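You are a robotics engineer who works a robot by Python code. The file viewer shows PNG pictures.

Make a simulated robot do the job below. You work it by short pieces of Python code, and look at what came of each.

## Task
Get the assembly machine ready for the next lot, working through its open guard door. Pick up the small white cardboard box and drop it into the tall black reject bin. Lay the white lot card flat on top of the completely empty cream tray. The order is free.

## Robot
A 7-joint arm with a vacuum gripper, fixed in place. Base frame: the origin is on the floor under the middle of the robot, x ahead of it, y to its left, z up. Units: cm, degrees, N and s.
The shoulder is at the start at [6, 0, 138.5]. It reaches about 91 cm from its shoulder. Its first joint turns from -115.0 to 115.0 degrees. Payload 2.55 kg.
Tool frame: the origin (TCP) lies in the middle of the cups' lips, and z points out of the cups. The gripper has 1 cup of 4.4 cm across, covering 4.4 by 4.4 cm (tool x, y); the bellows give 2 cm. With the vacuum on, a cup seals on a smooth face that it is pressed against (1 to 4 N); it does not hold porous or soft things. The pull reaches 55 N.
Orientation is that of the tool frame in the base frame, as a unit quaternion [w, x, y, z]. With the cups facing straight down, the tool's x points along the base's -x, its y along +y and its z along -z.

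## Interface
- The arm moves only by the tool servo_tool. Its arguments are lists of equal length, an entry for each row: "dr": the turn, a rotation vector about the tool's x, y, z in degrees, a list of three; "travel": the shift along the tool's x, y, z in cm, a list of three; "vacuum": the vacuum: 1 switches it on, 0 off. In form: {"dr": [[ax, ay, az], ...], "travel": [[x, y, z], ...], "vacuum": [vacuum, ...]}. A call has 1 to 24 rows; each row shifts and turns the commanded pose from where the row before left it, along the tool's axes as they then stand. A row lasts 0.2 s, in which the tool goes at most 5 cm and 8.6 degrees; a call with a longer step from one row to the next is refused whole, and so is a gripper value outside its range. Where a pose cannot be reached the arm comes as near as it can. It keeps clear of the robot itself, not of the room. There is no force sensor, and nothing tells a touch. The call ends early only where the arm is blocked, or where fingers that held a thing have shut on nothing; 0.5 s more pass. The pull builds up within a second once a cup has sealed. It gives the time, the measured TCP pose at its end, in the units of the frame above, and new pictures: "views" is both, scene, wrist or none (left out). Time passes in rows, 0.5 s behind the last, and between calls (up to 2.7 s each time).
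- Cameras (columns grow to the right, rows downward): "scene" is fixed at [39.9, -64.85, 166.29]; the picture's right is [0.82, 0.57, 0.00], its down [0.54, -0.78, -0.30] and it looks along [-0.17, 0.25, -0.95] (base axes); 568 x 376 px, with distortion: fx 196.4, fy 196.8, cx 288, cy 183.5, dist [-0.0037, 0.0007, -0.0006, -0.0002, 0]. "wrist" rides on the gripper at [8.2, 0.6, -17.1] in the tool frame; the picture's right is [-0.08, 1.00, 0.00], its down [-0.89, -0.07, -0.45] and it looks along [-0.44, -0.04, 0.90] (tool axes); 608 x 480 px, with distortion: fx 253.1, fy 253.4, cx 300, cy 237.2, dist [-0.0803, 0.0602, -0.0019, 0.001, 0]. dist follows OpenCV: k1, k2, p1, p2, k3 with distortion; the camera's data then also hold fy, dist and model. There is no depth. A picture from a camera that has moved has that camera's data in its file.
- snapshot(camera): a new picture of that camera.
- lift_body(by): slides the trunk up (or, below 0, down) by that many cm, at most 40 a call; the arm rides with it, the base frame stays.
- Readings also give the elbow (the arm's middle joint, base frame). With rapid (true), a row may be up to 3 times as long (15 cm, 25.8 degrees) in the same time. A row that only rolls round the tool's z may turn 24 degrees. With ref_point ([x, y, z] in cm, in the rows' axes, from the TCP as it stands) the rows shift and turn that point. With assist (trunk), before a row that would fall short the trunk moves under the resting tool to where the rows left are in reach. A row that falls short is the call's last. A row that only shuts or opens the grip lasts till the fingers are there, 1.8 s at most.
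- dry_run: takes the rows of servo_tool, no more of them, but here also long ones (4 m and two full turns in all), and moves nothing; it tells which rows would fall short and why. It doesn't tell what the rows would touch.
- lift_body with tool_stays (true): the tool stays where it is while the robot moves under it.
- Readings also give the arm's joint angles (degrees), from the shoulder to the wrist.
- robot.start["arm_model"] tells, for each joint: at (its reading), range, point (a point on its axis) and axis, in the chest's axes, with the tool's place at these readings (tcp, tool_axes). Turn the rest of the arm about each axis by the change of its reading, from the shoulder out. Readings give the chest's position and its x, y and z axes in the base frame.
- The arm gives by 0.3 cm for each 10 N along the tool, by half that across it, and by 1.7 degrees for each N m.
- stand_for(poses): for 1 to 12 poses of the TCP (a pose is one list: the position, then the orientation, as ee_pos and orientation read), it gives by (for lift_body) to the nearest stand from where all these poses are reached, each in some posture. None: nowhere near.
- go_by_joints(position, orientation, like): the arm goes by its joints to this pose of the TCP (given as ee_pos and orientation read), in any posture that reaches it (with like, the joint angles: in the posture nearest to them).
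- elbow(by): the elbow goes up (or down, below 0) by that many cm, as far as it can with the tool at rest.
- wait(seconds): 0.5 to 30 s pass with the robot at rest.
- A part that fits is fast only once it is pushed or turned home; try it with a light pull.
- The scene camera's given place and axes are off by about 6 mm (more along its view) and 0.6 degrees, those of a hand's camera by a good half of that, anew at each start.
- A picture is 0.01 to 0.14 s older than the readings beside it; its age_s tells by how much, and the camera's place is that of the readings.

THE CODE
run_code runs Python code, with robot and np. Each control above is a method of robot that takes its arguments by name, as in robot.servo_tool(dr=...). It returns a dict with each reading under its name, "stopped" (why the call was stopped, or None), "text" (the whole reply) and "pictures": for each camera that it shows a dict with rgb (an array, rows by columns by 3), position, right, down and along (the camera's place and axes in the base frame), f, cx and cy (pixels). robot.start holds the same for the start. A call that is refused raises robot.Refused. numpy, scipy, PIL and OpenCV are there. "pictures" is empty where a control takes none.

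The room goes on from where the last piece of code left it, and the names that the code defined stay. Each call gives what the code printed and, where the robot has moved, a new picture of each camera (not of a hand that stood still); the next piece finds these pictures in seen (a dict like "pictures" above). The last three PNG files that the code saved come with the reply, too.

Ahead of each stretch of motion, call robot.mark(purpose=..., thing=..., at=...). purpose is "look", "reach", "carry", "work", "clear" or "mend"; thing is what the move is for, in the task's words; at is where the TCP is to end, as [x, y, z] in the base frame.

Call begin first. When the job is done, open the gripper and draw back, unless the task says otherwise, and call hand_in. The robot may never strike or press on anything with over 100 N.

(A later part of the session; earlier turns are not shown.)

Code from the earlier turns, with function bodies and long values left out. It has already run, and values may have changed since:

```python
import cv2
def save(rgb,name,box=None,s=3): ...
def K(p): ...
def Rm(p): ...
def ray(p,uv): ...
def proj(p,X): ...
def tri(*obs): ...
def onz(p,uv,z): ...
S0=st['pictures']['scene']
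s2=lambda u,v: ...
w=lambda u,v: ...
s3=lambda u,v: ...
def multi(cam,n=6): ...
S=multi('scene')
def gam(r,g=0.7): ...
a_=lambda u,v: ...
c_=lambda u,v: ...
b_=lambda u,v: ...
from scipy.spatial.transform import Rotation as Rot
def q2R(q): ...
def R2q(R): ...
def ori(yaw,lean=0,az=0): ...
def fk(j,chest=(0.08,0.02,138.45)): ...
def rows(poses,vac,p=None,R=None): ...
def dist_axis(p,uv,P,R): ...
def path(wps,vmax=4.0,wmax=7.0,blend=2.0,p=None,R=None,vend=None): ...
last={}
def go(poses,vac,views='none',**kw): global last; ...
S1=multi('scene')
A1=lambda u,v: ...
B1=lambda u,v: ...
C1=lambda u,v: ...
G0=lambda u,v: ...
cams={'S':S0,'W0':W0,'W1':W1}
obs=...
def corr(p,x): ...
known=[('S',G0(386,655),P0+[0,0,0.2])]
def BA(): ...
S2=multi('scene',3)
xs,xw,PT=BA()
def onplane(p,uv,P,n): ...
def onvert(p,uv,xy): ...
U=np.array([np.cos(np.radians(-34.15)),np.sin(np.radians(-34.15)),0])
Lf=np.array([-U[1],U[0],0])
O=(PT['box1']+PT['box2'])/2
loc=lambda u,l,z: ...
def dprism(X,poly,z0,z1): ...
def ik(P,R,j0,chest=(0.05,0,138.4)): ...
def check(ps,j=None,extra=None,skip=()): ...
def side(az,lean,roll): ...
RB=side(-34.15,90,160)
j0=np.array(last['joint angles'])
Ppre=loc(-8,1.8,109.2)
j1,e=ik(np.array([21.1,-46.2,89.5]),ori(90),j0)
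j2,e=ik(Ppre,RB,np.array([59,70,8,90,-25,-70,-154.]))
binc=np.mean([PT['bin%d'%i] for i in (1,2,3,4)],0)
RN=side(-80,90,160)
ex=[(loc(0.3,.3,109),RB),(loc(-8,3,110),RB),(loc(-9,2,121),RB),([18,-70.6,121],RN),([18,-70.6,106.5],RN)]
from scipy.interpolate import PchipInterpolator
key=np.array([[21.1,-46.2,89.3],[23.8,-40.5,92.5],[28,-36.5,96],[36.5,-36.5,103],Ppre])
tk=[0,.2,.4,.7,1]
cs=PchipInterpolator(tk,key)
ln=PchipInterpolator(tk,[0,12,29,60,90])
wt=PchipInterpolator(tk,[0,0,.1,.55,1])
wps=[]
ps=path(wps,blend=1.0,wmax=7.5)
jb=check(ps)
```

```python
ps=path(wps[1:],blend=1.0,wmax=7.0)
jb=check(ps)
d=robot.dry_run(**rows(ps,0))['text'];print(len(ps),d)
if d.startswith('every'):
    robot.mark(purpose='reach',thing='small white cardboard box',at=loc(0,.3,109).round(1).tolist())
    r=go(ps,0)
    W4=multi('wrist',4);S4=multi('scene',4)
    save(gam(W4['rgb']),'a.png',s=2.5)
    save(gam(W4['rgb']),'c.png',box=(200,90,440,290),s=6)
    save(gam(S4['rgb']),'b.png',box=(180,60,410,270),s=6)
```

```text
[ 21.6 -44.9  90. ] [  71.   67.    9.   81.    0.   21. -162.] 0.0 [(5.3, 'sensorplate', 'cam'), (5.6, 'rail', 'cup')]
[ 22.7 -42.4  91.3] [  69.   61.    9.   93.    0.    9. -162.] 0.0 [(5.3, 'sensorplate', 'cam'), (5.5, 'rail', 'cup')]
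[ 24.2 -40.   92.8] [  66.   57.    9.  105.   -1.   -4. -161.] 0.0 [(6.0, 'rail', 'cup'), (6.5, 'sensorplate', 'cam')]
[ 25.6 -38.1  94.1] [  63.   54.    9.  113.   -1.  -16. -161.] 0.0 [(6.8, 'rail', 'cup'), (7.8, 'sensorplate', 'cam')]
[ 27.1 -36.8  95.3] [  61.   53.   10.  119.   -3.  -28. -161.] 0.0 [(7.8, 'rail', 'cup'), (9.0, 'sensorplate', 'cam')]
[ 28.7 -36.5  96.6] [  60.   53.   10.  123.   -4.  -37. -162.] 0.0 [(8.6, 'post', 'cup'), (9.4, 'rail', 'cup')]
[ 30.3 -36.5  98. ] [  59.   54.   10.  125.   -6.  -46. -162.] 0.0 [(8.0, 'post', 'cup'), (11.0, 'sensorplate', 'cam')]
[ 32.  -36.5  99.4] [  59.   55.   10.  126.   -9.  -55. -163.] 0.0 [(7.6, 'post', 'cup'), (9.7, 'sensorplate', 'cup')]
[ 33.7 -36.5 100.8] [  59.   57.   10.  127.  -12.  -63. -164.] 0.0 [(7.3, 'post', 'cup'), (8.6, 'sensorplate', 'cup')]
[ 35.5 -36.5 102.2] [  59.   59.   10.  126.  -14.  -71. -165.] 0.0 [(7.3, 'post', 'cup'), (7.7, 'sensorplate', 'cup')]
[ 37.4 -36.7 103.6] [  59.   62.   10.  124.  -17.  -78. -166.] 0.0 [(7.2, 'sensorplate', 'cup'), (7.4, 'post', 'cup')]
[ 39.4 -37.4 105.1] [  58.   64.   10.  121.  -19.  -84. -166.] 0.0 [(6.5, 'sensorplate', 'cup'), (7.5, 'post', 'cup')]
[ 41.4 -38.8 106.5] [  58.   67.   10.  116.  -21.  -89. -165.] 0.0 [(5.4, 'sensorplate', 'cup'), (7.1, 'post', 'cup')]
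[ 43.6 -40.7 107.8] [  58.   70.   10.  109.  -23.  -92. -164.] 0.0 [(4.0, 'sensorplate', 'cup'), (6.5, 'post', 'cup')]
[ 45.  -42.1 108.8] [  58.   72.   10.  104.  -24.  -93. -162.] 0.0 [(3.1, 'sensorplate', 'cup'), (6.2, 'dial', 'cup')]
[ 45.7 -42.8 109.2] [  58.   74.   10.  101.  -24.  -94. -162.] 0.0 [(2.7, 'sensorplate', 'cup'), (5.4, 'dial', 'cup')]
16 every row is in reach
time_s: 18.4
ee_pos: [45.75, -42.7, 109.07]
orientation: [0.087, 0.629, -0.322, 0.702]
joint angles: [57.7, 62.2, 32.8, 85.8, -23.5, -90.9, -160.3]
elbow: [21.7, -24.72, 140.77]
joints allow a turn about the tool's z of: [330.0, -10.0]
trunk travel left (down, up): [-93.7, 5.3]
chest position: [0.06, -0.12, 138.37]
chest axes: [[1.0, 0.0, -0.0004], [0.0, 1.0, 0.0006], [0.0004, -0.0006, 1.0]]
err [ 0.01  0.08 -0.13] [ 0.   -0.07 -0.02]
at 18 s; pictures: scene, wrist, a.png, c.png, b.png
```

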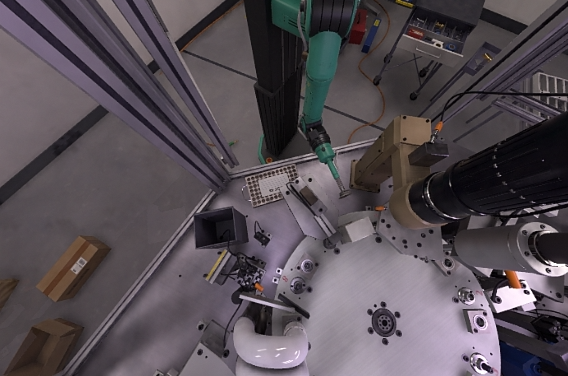

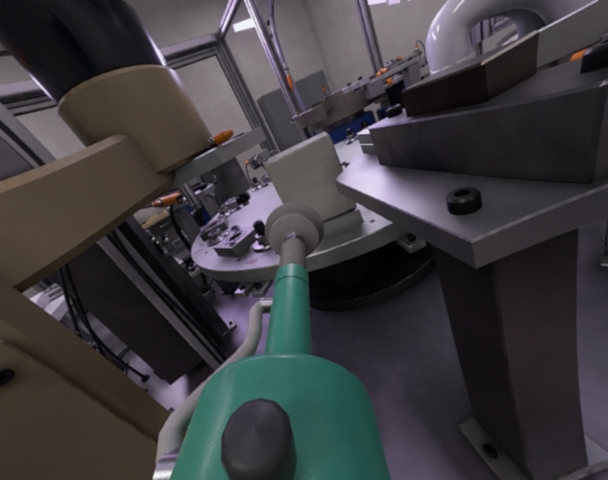

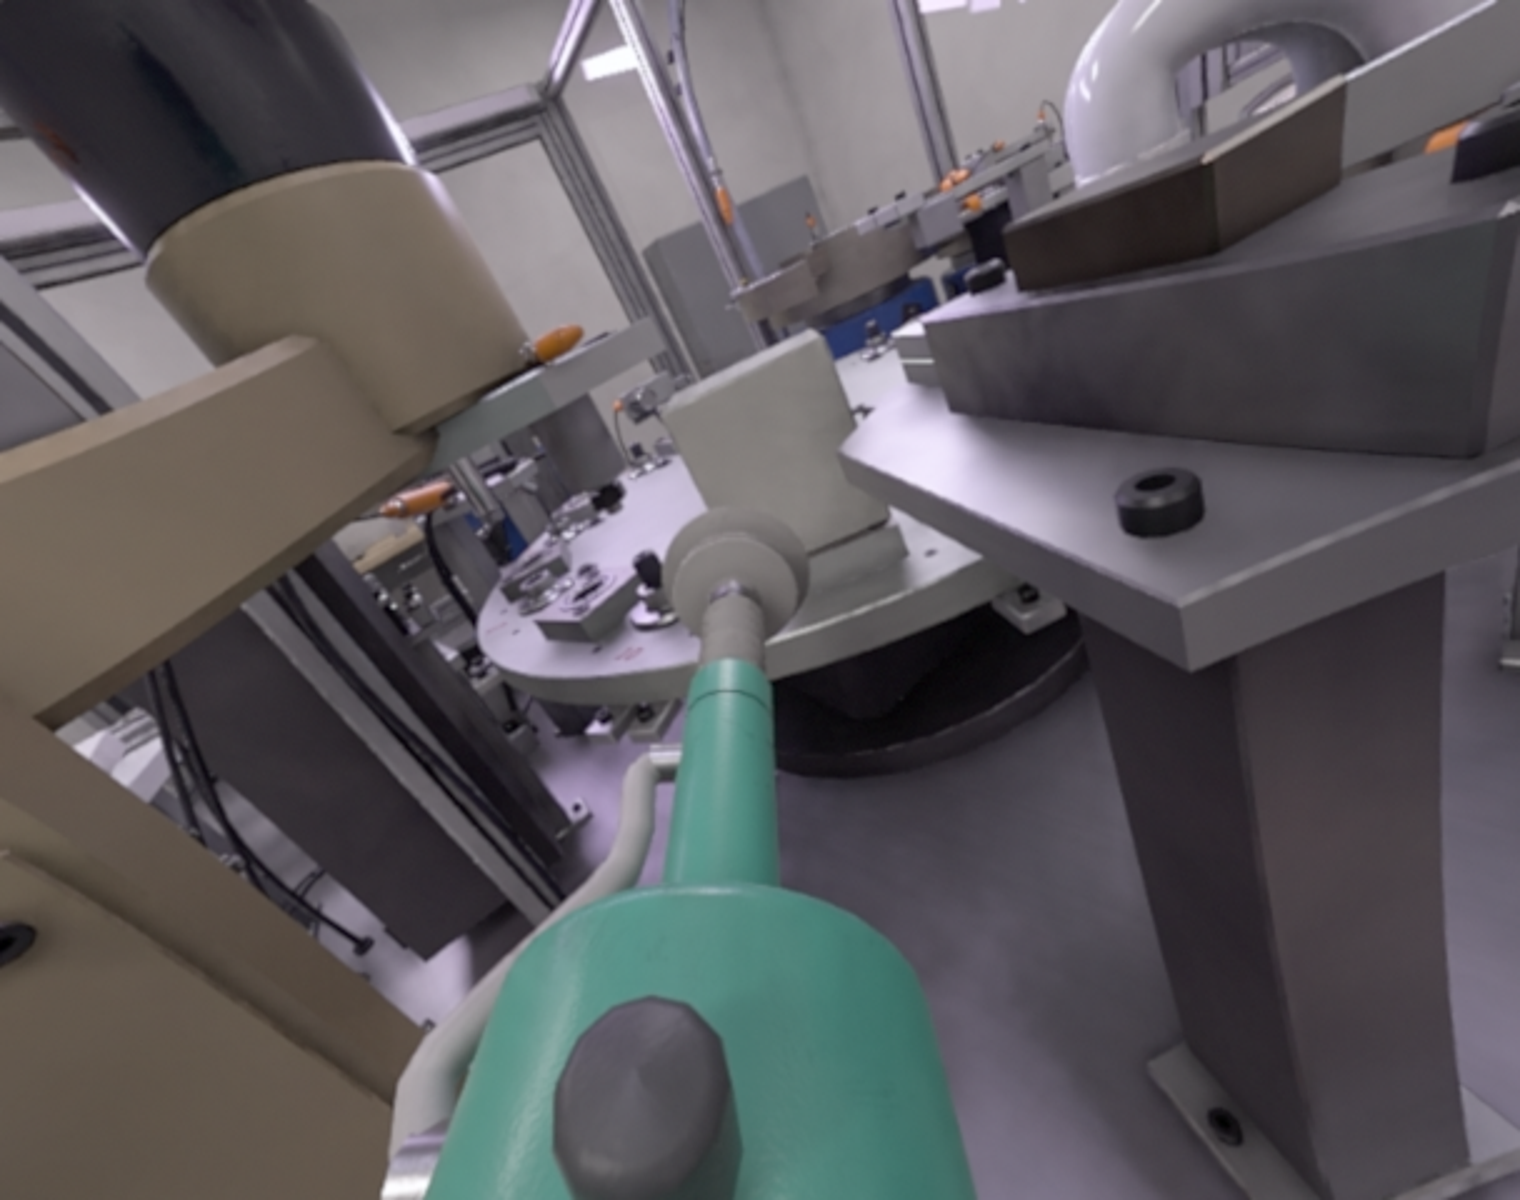

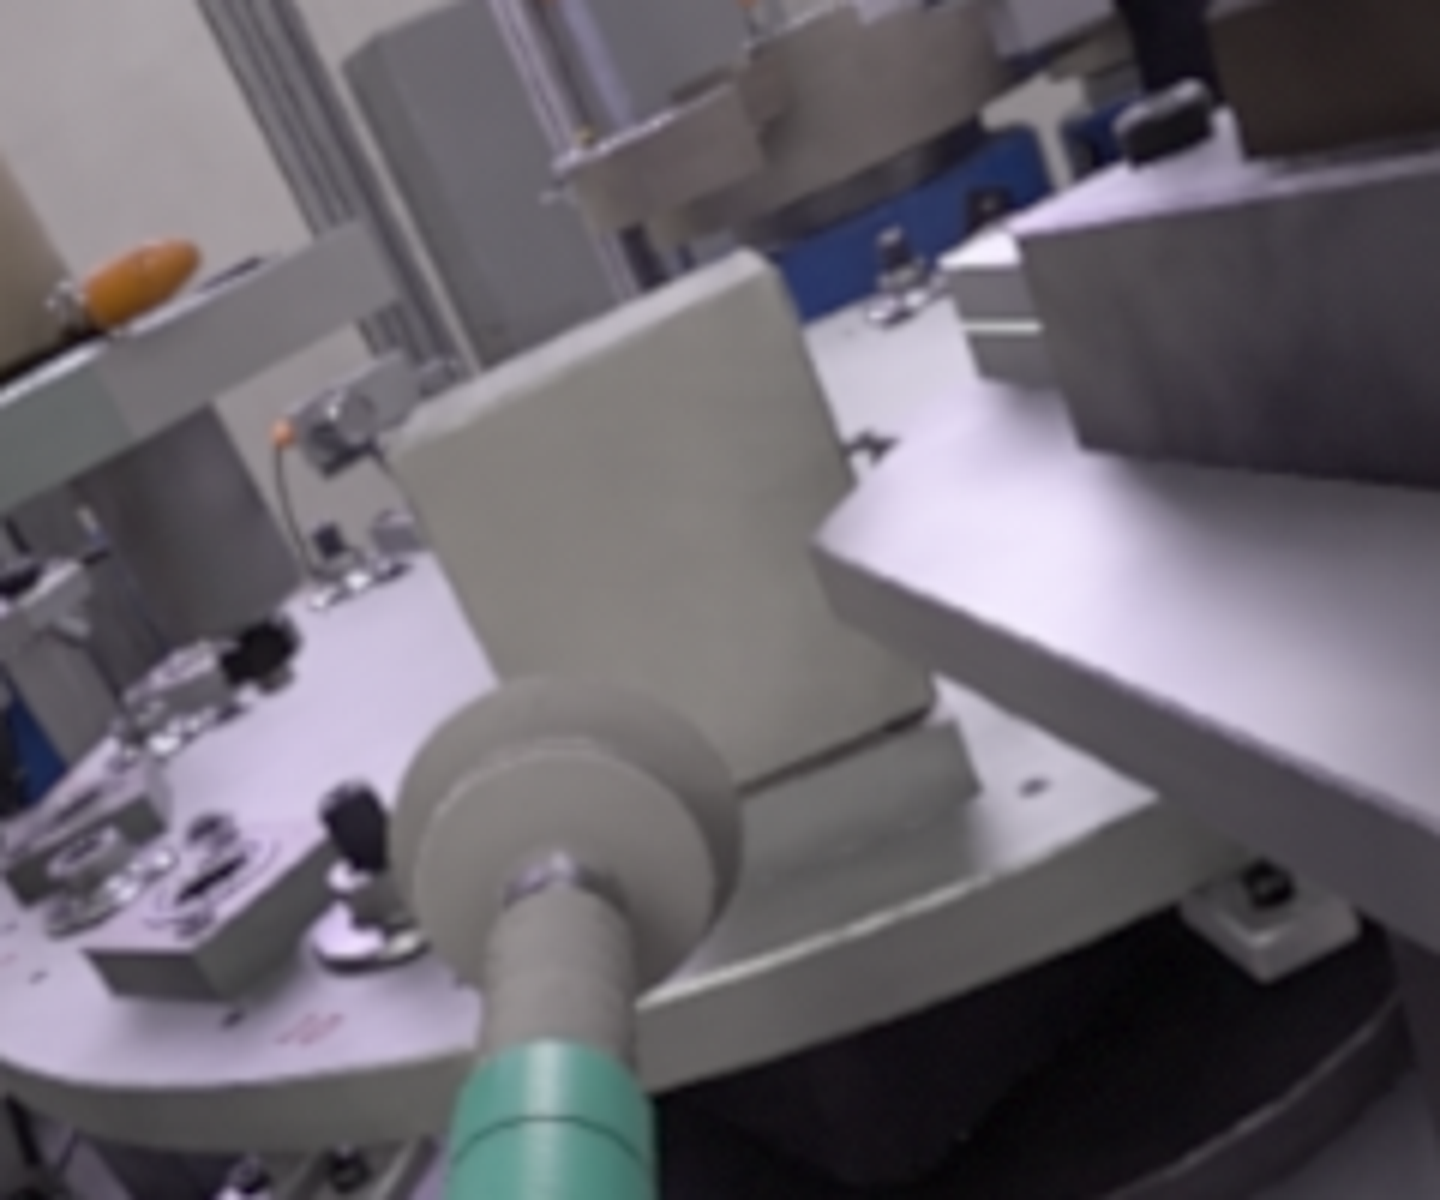

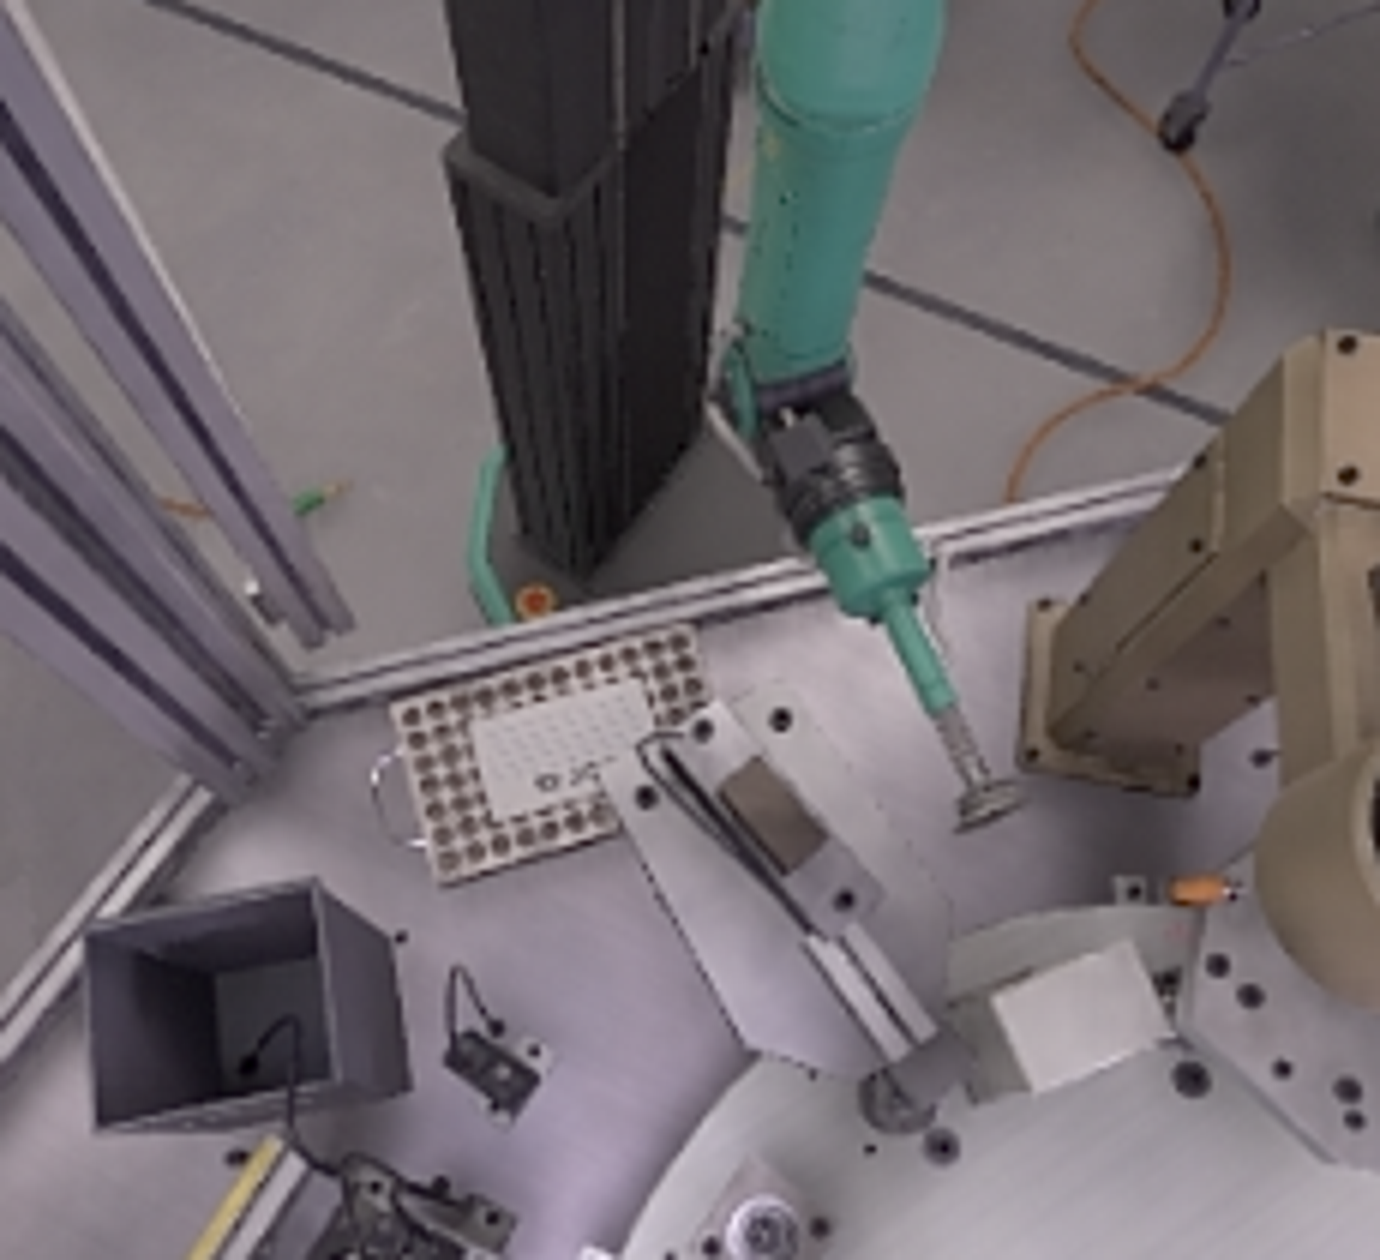

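```python
cams['W4']=W4
D4=lambda u,v:np.array([u/6+200-.5,v/6+90-.5])
obs['box1'].append(('W4',D4(772,262)));obs['box2'].append(('W4',D4(388,455)));obs['box4'].append(('W4',D4(742,246)))
obs['plC3'].append(('W4',D4(812,540)));obs['plC2']=obs['plC2'][1:]+[('W4',w(1182,605))]
obs['pb2'].append(('W4',w(1158,482)));obs['white1'].append(('W4',D4(938,262)))
obs['boxb1']=[('W4',D4(940,703)),('W1',B1(664,667))]
obs['dialhole']=[('W4',D4(1034,786)),('W1',B1(669,572))]
obs['prc']=[('W4',D4(356,216)),('W1',B1(563,1340)),('S',a_(945,730))]
obs['prcb']=[('W4',D4(396,298)),('W1',B1(615,1245))]
obs['orange']=[('W4',D4(200,255)),('W1',B1(698,1280)),('S',a_(902,463))]
obs['postbolt'].append(('W4',w(1224,1124)))
known.append(('S',np.array([992/6+180-.5,812/6+60-.5]),np.array(r['ee_pos'])))
xs,xw,PT=BA()
toloc=lambda X:np.array([(X-O)@U,(X-O)@Lf,X[2]]).round(2)
for n in ['box1','box2','box3','box4','boxb1','dialhole','prc','prcb','orange','plC2','plC3','white1','pb2','postbolt','bin1','bin2','bin3','bin4','card4']:
    v=PT[n];print(n,v.round(2),toloc(v),[ (proj(corr(cams[c],xs if c=='S' else xw),v)[0]-uv).round(1).tolist() for c,uv in obs[n]])
Sc=corr(S0,xs);W4c=corr(W4,xw)
for c,uv,P in known:print((proj(Sc,P)[0]-uv).round(2))
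print('tan arm',[toloc(onplane(W4c,w(*q),[49.5,-25,0],np.array([.9,.43,0]))) for q in [(430,445),(320,345),(40,715)]])
```

```text
[ 0.04 -0.41  0.38 -0.09  0.45 -0.36] [ 0.4   0.35 -0.22 -0.03  0.09 -0.15] 76.98941808470606
box1 [ 49.31 -51.38 113.64] [ -0.22  -3.31 113.64] [[0.0, -0.2], [-0.2, 0.1], [-0.0, 0.3]]
box2 [ 53.13 -45.76 113.51] [ -0.22   3.48 113.51] [[-0.4, -0.1], [0.1, 0.2], [0.1, 0.0]]
box3 [ 56.8  -48.23 113.59] [  4.21   3.5  113.59] [[-0.1, 0.0], [0.0, 0.0]]
box4 [ 52.94 -53.8  113.66] [  4.14  -3.28 113.66] [[-0.1, -0.2], [0.2, 0.4], [0.6, 0.0]]
boxb1 [ 49.91 -51.84 105.39] [  0.53  -3.35 105.39] [[-0.2, 0.3], [-0.5, -0.0]]
dialhole [ 47.8  -51.53 104.12] [ -1.39  -4.28 104.12] [[0.2, -0.2], [0.4, 0.0]]
prc [ 55.95 -48.47 117.  ] [  3.64   2.83 117.  ] [[0.4, 0.4], [0.1, 0.6], [-0.4, -0.5]]
prcb [ 55.94 -48.51 115.55] [  3.66   2.78 115.55] [[0.4, -0.5], [0.6, 0.1]]
orange [ 52.91 -44.48 117.6 ] [ -1.11   4.42 117.6 ] [[-0.1, -2.1], [0.1, -0.6], [0.8, 1.0]]
plC2 [ 33.44 -43.1  110.37] [-18.01  -5.37 110.37] [[-0.1, -0.4], [0.1, -0.1], [-0.1, -0.1]]
plC3 [ 46.43 -48.09 110.55] [ -4.45  -2.21 110.55] [[0.2, 0.9], [-0.1, -0.9], [0.2, -0.3], [-0.2, -0.5]]
white1 [ 48.3  -53.69 112.54] [  0.24  -5.79 112.54] [[0.1, -0.3], [-0.3, 0.1], [0.2, 0.1], [0.3, -0.0]]
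pb2 [ 34.55 -44.98 111.18] [-16.03  -6.3  111.18] [[0.3, -0.5], [0.0, 0.7], [-1.3, 0.5], [0.3, -0.3], [0.1, 0.4]]
postbolt [ 36.63 -45.78  85.04] [-13.85  -5.8   85.04] [[-0.2, -1.3], [0.3, 0.1], [0.2, 0.2], [-0.2, -0.1]]
bin1 [ 10.24 -73.6  103.52] [-20.08 -43.63 103.52] [[-0.2, -0.0], [0.0, 0.0]]
bin2 [ 18.59 -64.33 104.02] [-18.37 -31.27 104.02] [[-0.2, -0.0], [0.1, 0.1]]
bin3 [ 26.36 -72.19 103.52] [ -7.53 -33.42 103.52] [[0.4, 0.0], [-0.1, -0.1]]
bin4 [ 17.86 -80.52 103.88] [ -9.89 -45.08 103.88] [[0.4, 0.0], [-0.1, -0.1]]
card4 [ 38.81 -35.04  84.24] [-18.08   4.31  84.24] [[0.1, -0.1], [0.2, 0.3], [-0.1, -0.1]]
[-0.22 -0.75]
[-0.18 -0.76]
[-0.23 -0.15]
[-0.35  0.87]
tan arm [array([ -2.46,  11.37, 116.43]), array([ -3.6 ,  12.04, 120.66]), array([-13.28,  17.7 , 114.88])]
at 18 s; pictures: none, as the robot has not moved
```

```python
ps=[(loc(*q),RB) for q in [(-6.8,1.6,109.1),(-4.8,1.2,109.0),(-2.8,.7,108.9),(-1.5,.45,108.85),(-.7,.4,108.85),(-.2,.4,108.85),(.15,.4,108.85)]]
check(ps)
r=go(ps,[0,0,1,1,1,1,1])
W5=multi('wrist',4);S5=multi('scene',4)
save(gam(W5['rgb']),'a.png',box=(180,80,440,300),s=5)
save(np.hstack([gam(p['rgb'])[195:265,320:390] for p in (S4,S5)]),'b.png',s=11)
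```

```text
[ 46.6 -43.6 109.1] [  58.   63.   33.   84.  -23.  -89. -160.] 0.0 [(2.2, 'sensorplate', 'cup'), (4.3, 'dial', 'cup')]
[ 48.1 -45.1 109. ] [  57.   63.   33.   79.  -23.  -86. -158.] 0.0 [(1.4, 'sensorplate', 'cup'), (2.8, 'dial', 'cup')]
[ 49.4 -46.6 108.9] [  56.   65.   32.   74.  -23.  -82. -157.] 0.0 [(0.8, 'sensorplate', 'cup'), (2.1, 'dial', 'cup')]
[ 50.4 -47.5 108.8] [  56.   65.   32.   71.  -22.  -80. -156.] 0.0 [(1.2, 'sensorplate', 'cup'), (2.1, 'dial', 'cup')]
[ 51.  -48.  108.8] [  56.   66.   32.   69.  -22.  -79. -155.] 0.0 [(1.5, 'sensorplate', 'cup'), (2.1, 'dial', 'cup')]
[ 51.4 -48.3 108.8] [  55.   66.   32.   68.  -22.  -78. -155.] 0.0 [(1.8, 'sensorplate', 'cup'), (2.1, 'dial', 'cup')]
[ 51.7 -48.5 108.8] [  55.   67.   32.   67.  -22.  -77. -155.] 0.0 [(1.7, 'sensorplate', 'body'), (2.1, 'dial', 'cup')]
time_s: 21.0
ee_pos: [51.71, -48.51, 108.81]
orientation: [0.087, 0.628, -0.322, 0.703]
joint angles: [54.6, 71.4, 24.4, 70.2, -21.1, -76.8, -154.9]
elbow: [23.56, -24.48, 138.57]
joints allow a turn about the tool's z of: [320.0, -10.0]
trunk travel left (down, up): [-93.7, 5.3]
chest position: [-0.9, 0.58, 138.53]
chest axes: [[1.0, 0.0, 0.0058], [0.0, 1.0, -0.0036], [-0.0058, 0.0036, 1.0]]
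err [ 0.01  0.01 -0.04] [-0.04 -0.23 -0.05]
at 21 s; pictures: scene, wrist, a.png, b.png
```

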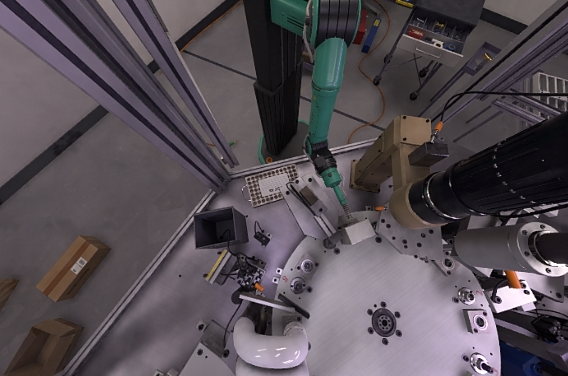

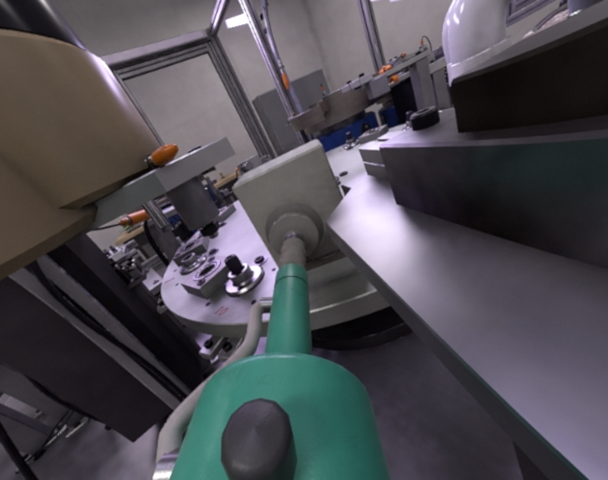

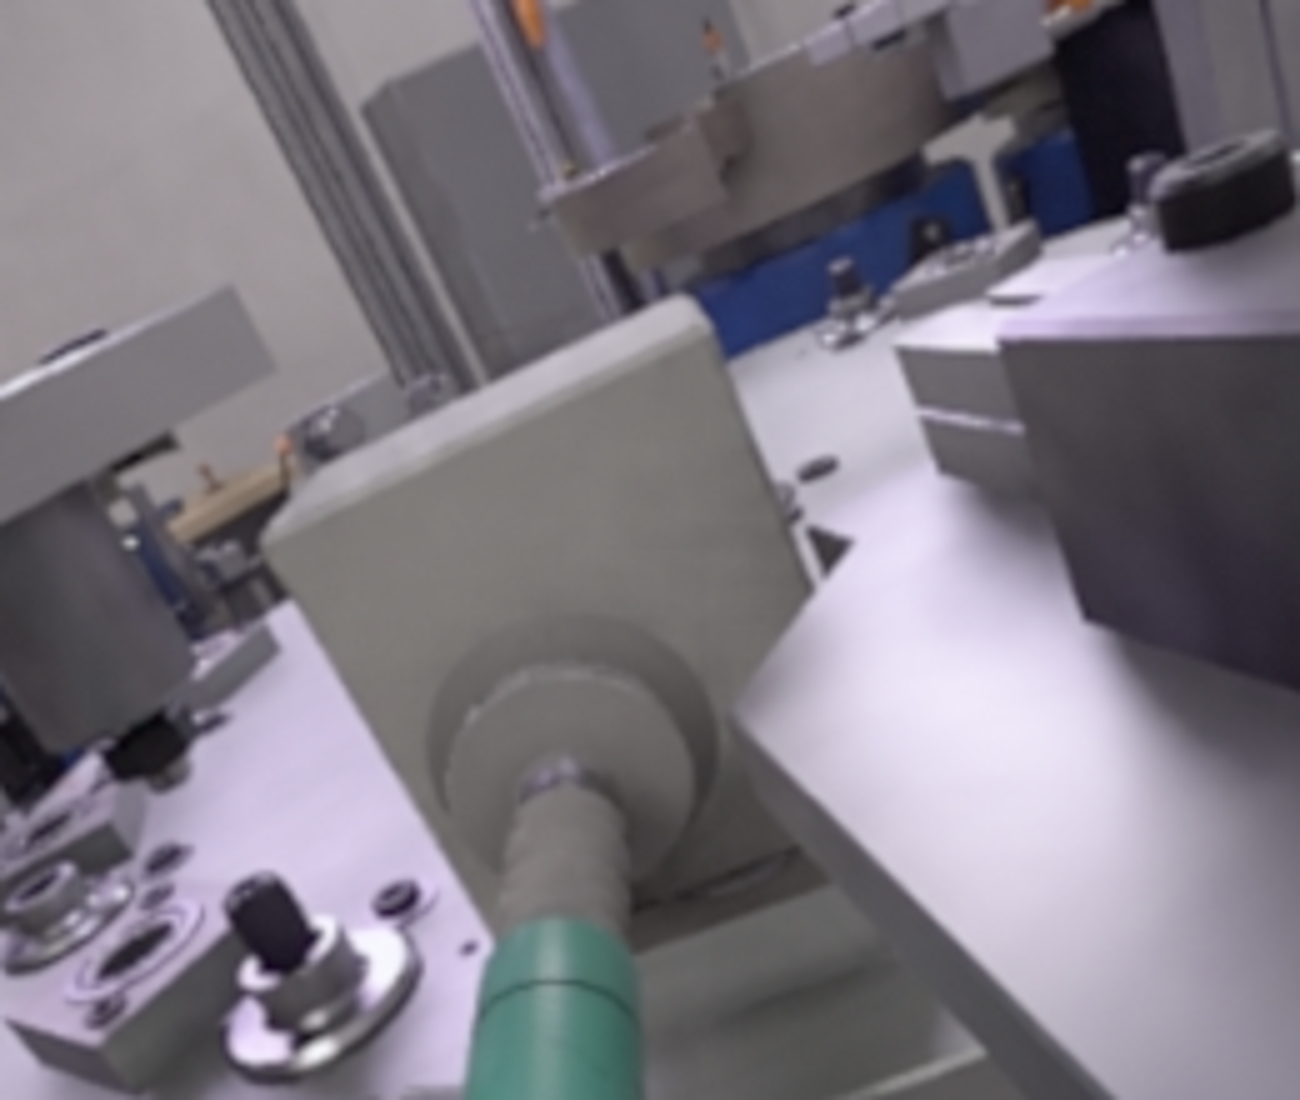

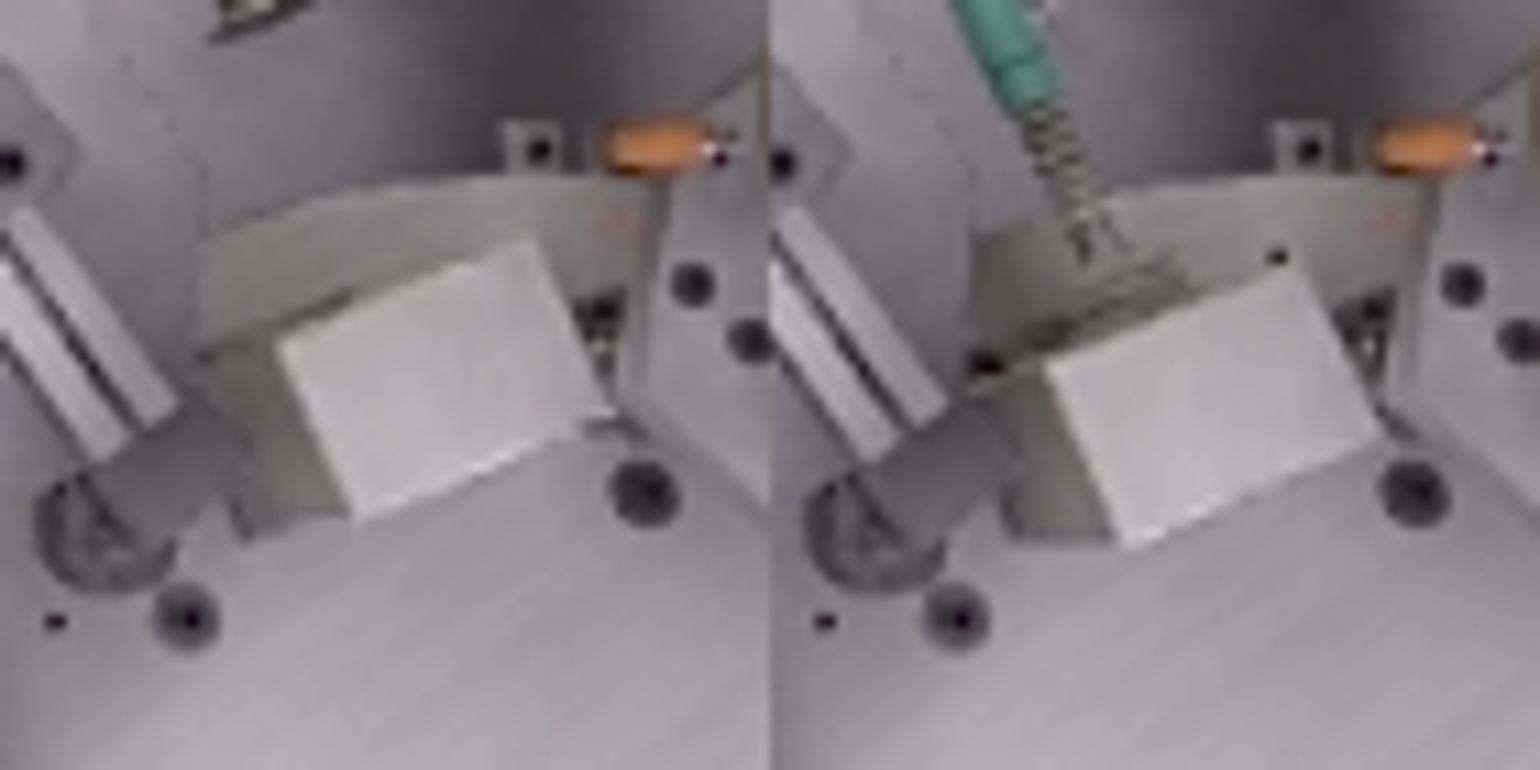

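```python
s=robot.snapshot(camera='wrist');print(s['text']);print([k for k in s])
def tcp_from_cam(p):
    Rc=Rm(p)@(Rm(W4).T@q2R([0.087,0.629,-0.322,0.702]).as_matrix())
    off=Rm(W4).T@(np.array([45.75,-42.7,109.07])-W4['position'])
    return p['position']+Rm(p)@off,Rot.from_matrix(Rc)
for p in (W5,s['pictures']['wrist'],seen['wrist']):
    P,R=tcp_from_cam(p);print(toloc(P),np.degrees((R*RB.inv()).as_rotvec()).round(2))
W5c=corr(W5,xw);D5=lambda u,v:np.array([u/5+180-.5,v/5+80-.5]);E5=lambda u,v:np.array([(u-770)/11+320-.5,v/11+195-.5])
for a,b in [((712,325),(1044,368)),((263,540),(1291,265)),((688,296),(1123,549)),((292,478),(1381,440))]:
    X,e=tri((W5c,D5(*a)),(Sc,E5(*b)));print(toloc(X),e)
W6=multi('wrist',4);S6=multi('scene',4)
save(gam(W6['rgb'],.6),'a.png',s=2.5)
save(gam(S6['rgb']),'b.png',box=(270,110,400,260),s=9)
save(np.clip((W6['rgb']-20)*2.5,0,255),'c.png',box=(250,190,390,320),s=9)
```

```text
taken
['stopped', 'text', 'taken', 'pictures']
[  0.13   0.4  108.78] [-0.01 -0.23 -0.02]
[  0.13   0.4  108.78] [-0.01 -0.23 -0.02]
[  0.13   0.4  108.78] [-0.01 -0.23 -0.02]
[  0.38  -3.66 113.67] [[0.0, 0.0], [0.0, -0.0]]
[  0.28   3.14 113.62] [[1.7, -0.2], [0.4, -0.3]]
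[  4.76  -3.67 113.67] [[0.8, -0.1], [0.3, -0.1]]
[  4.64   3.45 113.7 ] [[4.3, -0.4], [1.2, -0.8]]
at 21 s; pictures: a.png, b.png, c.png
```

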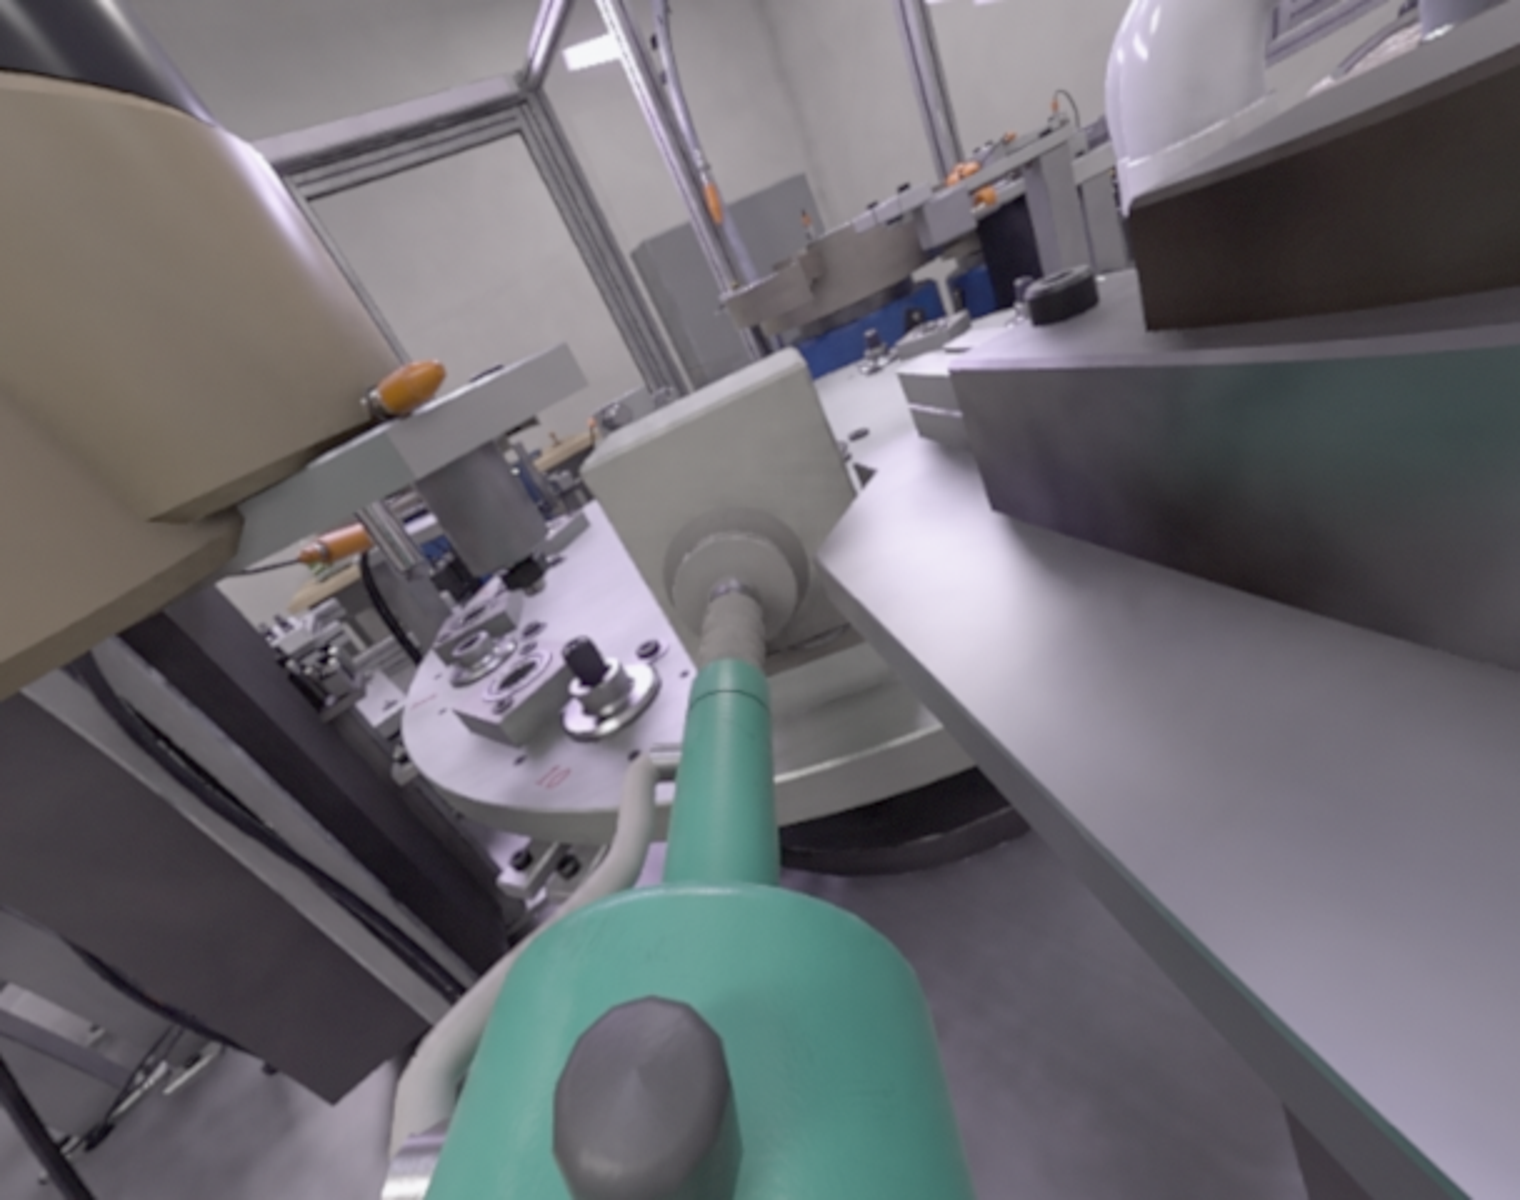

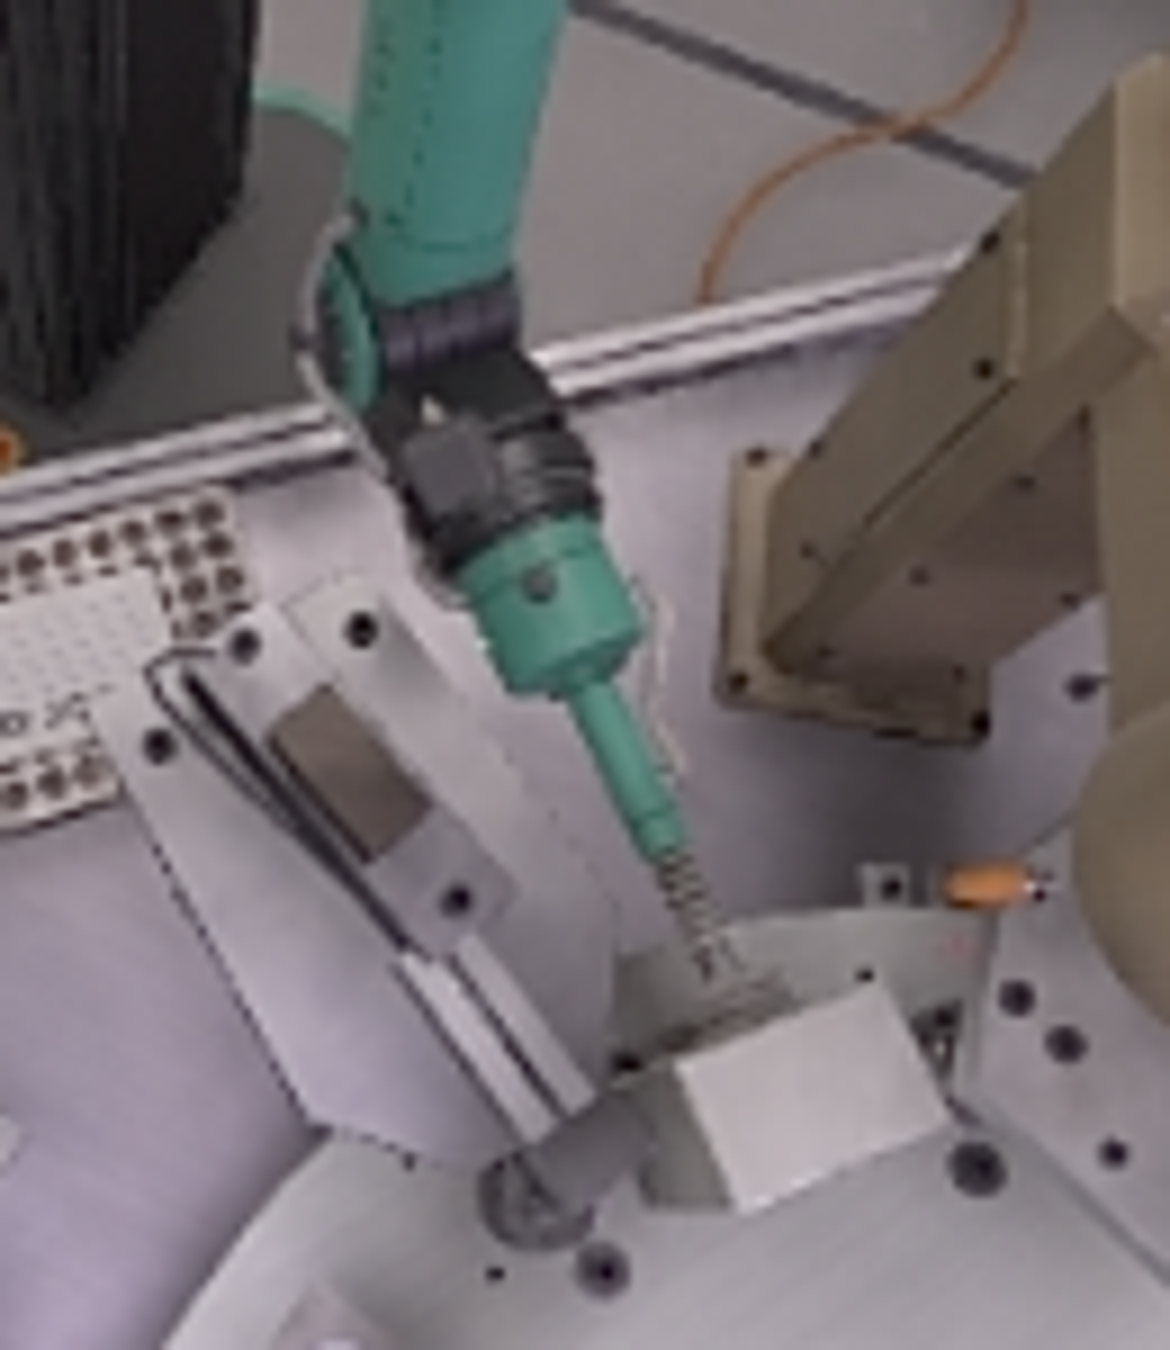

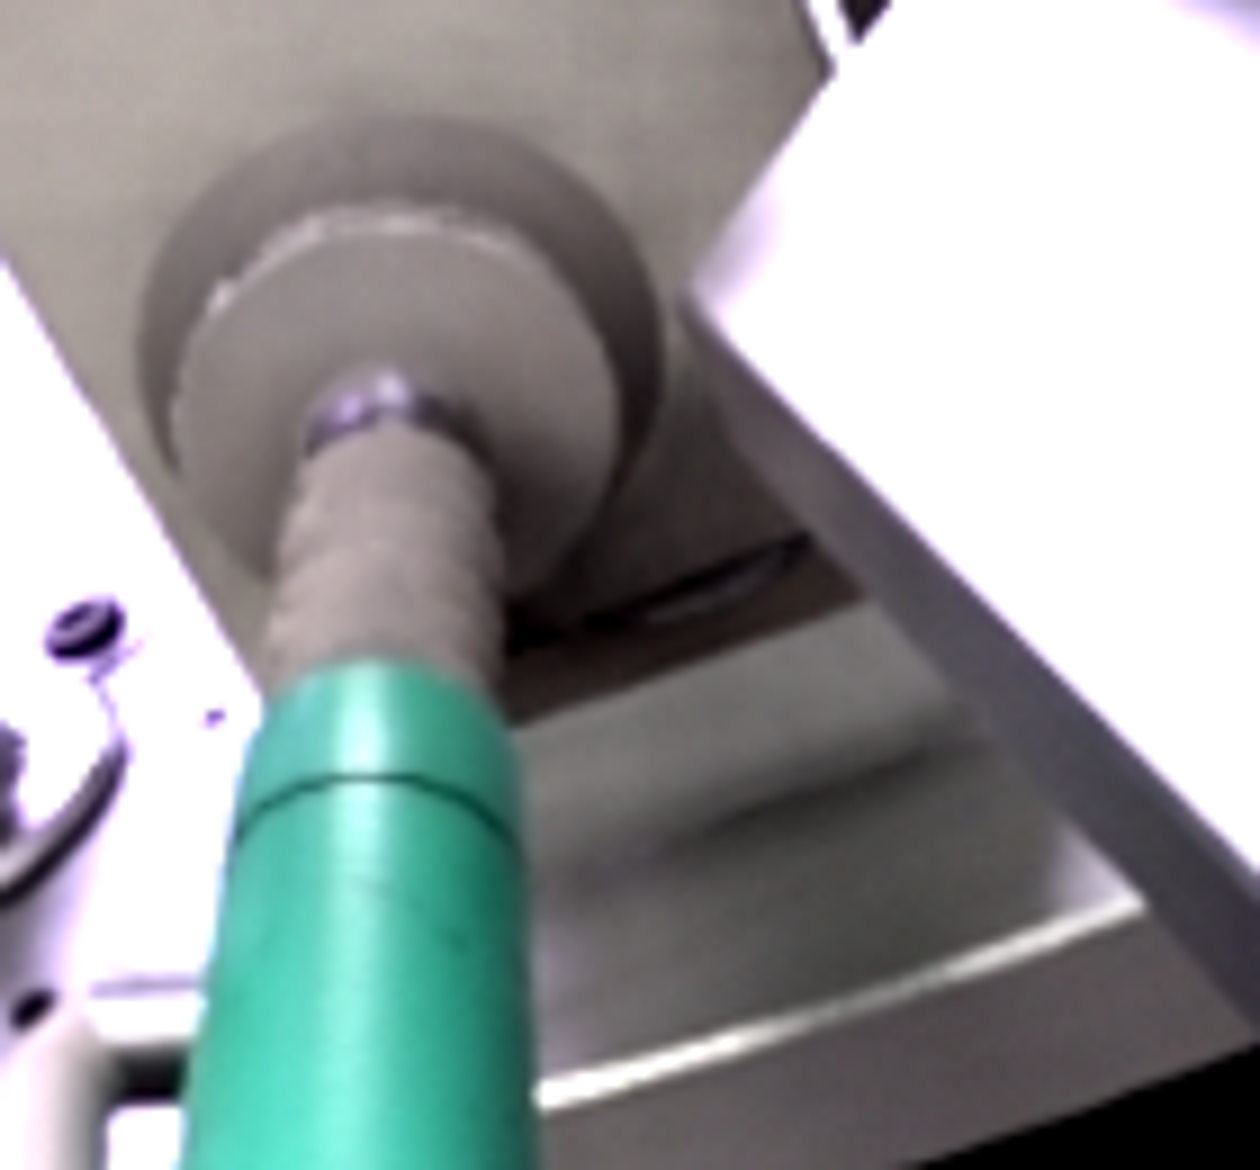

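```python
save(np.hstack([gam(p['rgb'],.5)[0:170,235:330] for p in (S,S4,S6)]),'a.png',s=6)
for box in [(240,0,275,100),(275,0,300,45),(250,85,300,150)]:
    x0,y0,x1,y1=box
    for p in (S1,S2,S4,S5,S6):
        a=S4['rgb'][y0:y1,x0:x1].mean(2).astype('float32');b=p['rgb'][y0:y1,x0:x1].mean(2).astype('float32')
        try:
            cc_,M=cv2.findTransformECC(a,b,np.eye(2,3,dtype='float32'),cv2.MOTION_TRANSLATION);print(box,round(cc_,3),M[:,2].round(2))
        except Exception as e:print('x')
print(fk(r['joint angles'],(0.05,0,138.4))[0][-1],r['ee_pos'])
```

```text
(240, 0, 275, 100) 1.0 [ 0.11 -0.01]
(240, 0, 275, 100) 1.0 [ 0.05 -0.08]
(240, 0, 275, 100) 1.0 [ 0. -0.]
(240, 0, 275, 100) 0.983 [-0.39 -0.28]
(240, 0, 275, 100) 0.983 [-0.4 -0.3]
(275, 0, 300, 45) 0.939 [ 0.05 -0.23]
(275, 0, 300, 45) 0.944 [-0.05 -0.8 ]
(275, 0, 300, 45) 1.0 [0. 0.]
(275, 0, 300, 45) 0.905 [-0.74 -1.89]
(275, 0, 300, 45) 0.904 [-0.75 -1.89]
(250, 85, 300, 150) 0.999 [ 0.03 -0.13]
(250, 85, 300, 150) 0.998 [ 0.01 -0.27]
(250, 85, 300, 150) 1.0 [-0. -0.]
(250, 85, 300, 150) 0.996 [-0.19 -0.51]
(250, 85, 300, 150) 0.996 [-0.19 -0.52]
[ 52.60452323 -48.93474062 108.35652698] [51.71, -48.51, 108.81]
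at 21 s; pictures: a.png
```

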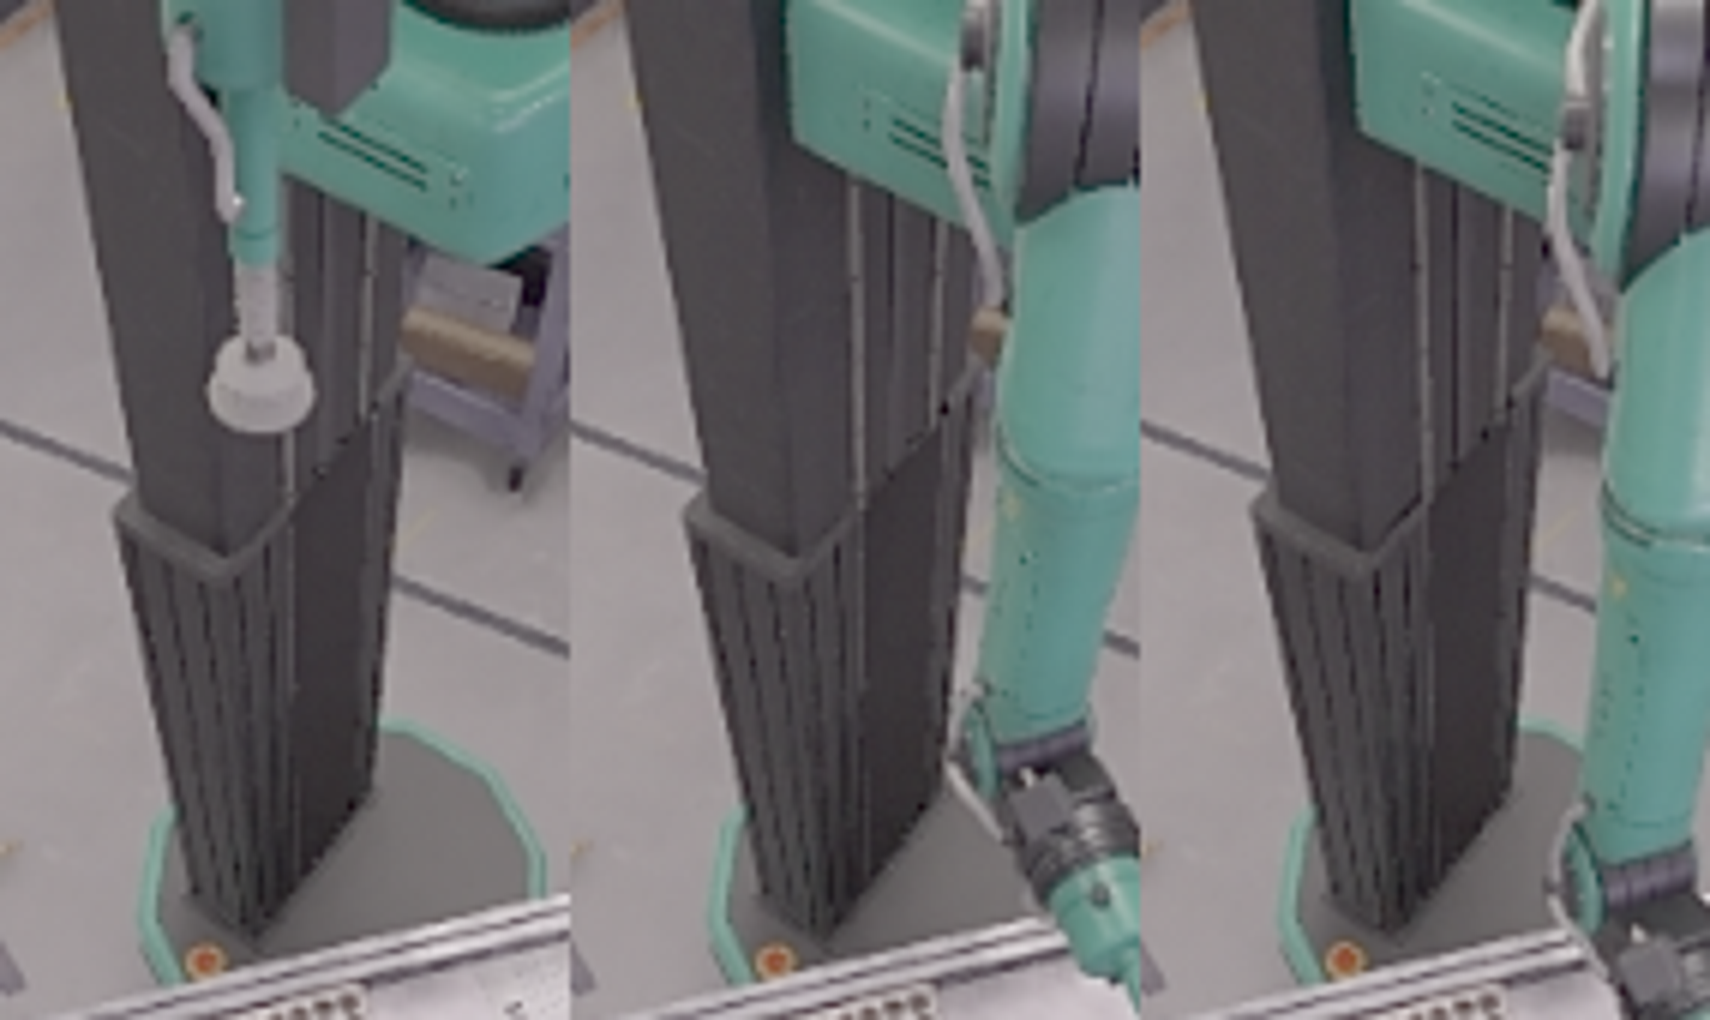

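```python
binc=np.mean([PT['bin%d'%i] for i in (1,2,3,4)],0)
robot.mark(purpose='carry',thing='small white cardboard box',at=[18.5,-70.4,106.5])
ps=[(loc(*q),RB) for q in [(-.1,.42,109.1),(-.5,.7,109.4),(-1.0,1.2,109.55),(-1.4,1.6,109.6)]]
r=go(ps,1)
W7=multi('wrist',4);S7=multi('scene',4)
save(np.hstack([gam(p['rgb'])[110:310,200:400] for p in (W6,W7)]),'a.png',s=4)
save(np.hstack([gam(p['rgb'])[195:265,320:390] for p in (S5,S7)]),'b.png',s=11)
```

```text
time_s: 22.0
ee_pos: [51.17, -46.52, 109.58]
orientation: [0.087, 0.628, -0.322, 0.703]
joint angles: [53.7, 67.8, 26.8, 74.6, -19.9, -79.6, -156.2]
elbow: [23.49, -24.19, 139.67]
joints allow a turn about the tool's z of: [330.0, -10.0]
trunk travel left (down, up): [-93.7, 5.3]
chest position: [-0.91, 0.63, 138.53]
chest axes: [[1.0, 0.0, 0.0059], [0.0, 1.0, -0.0039], [-0.0059, 0.0039, 1.0]]
err [ 0.08  0.13 -0.02] [-0.04 -0.23 -0.05]
at 22 s; pictures: scene, wrist, a.png, b.png
```

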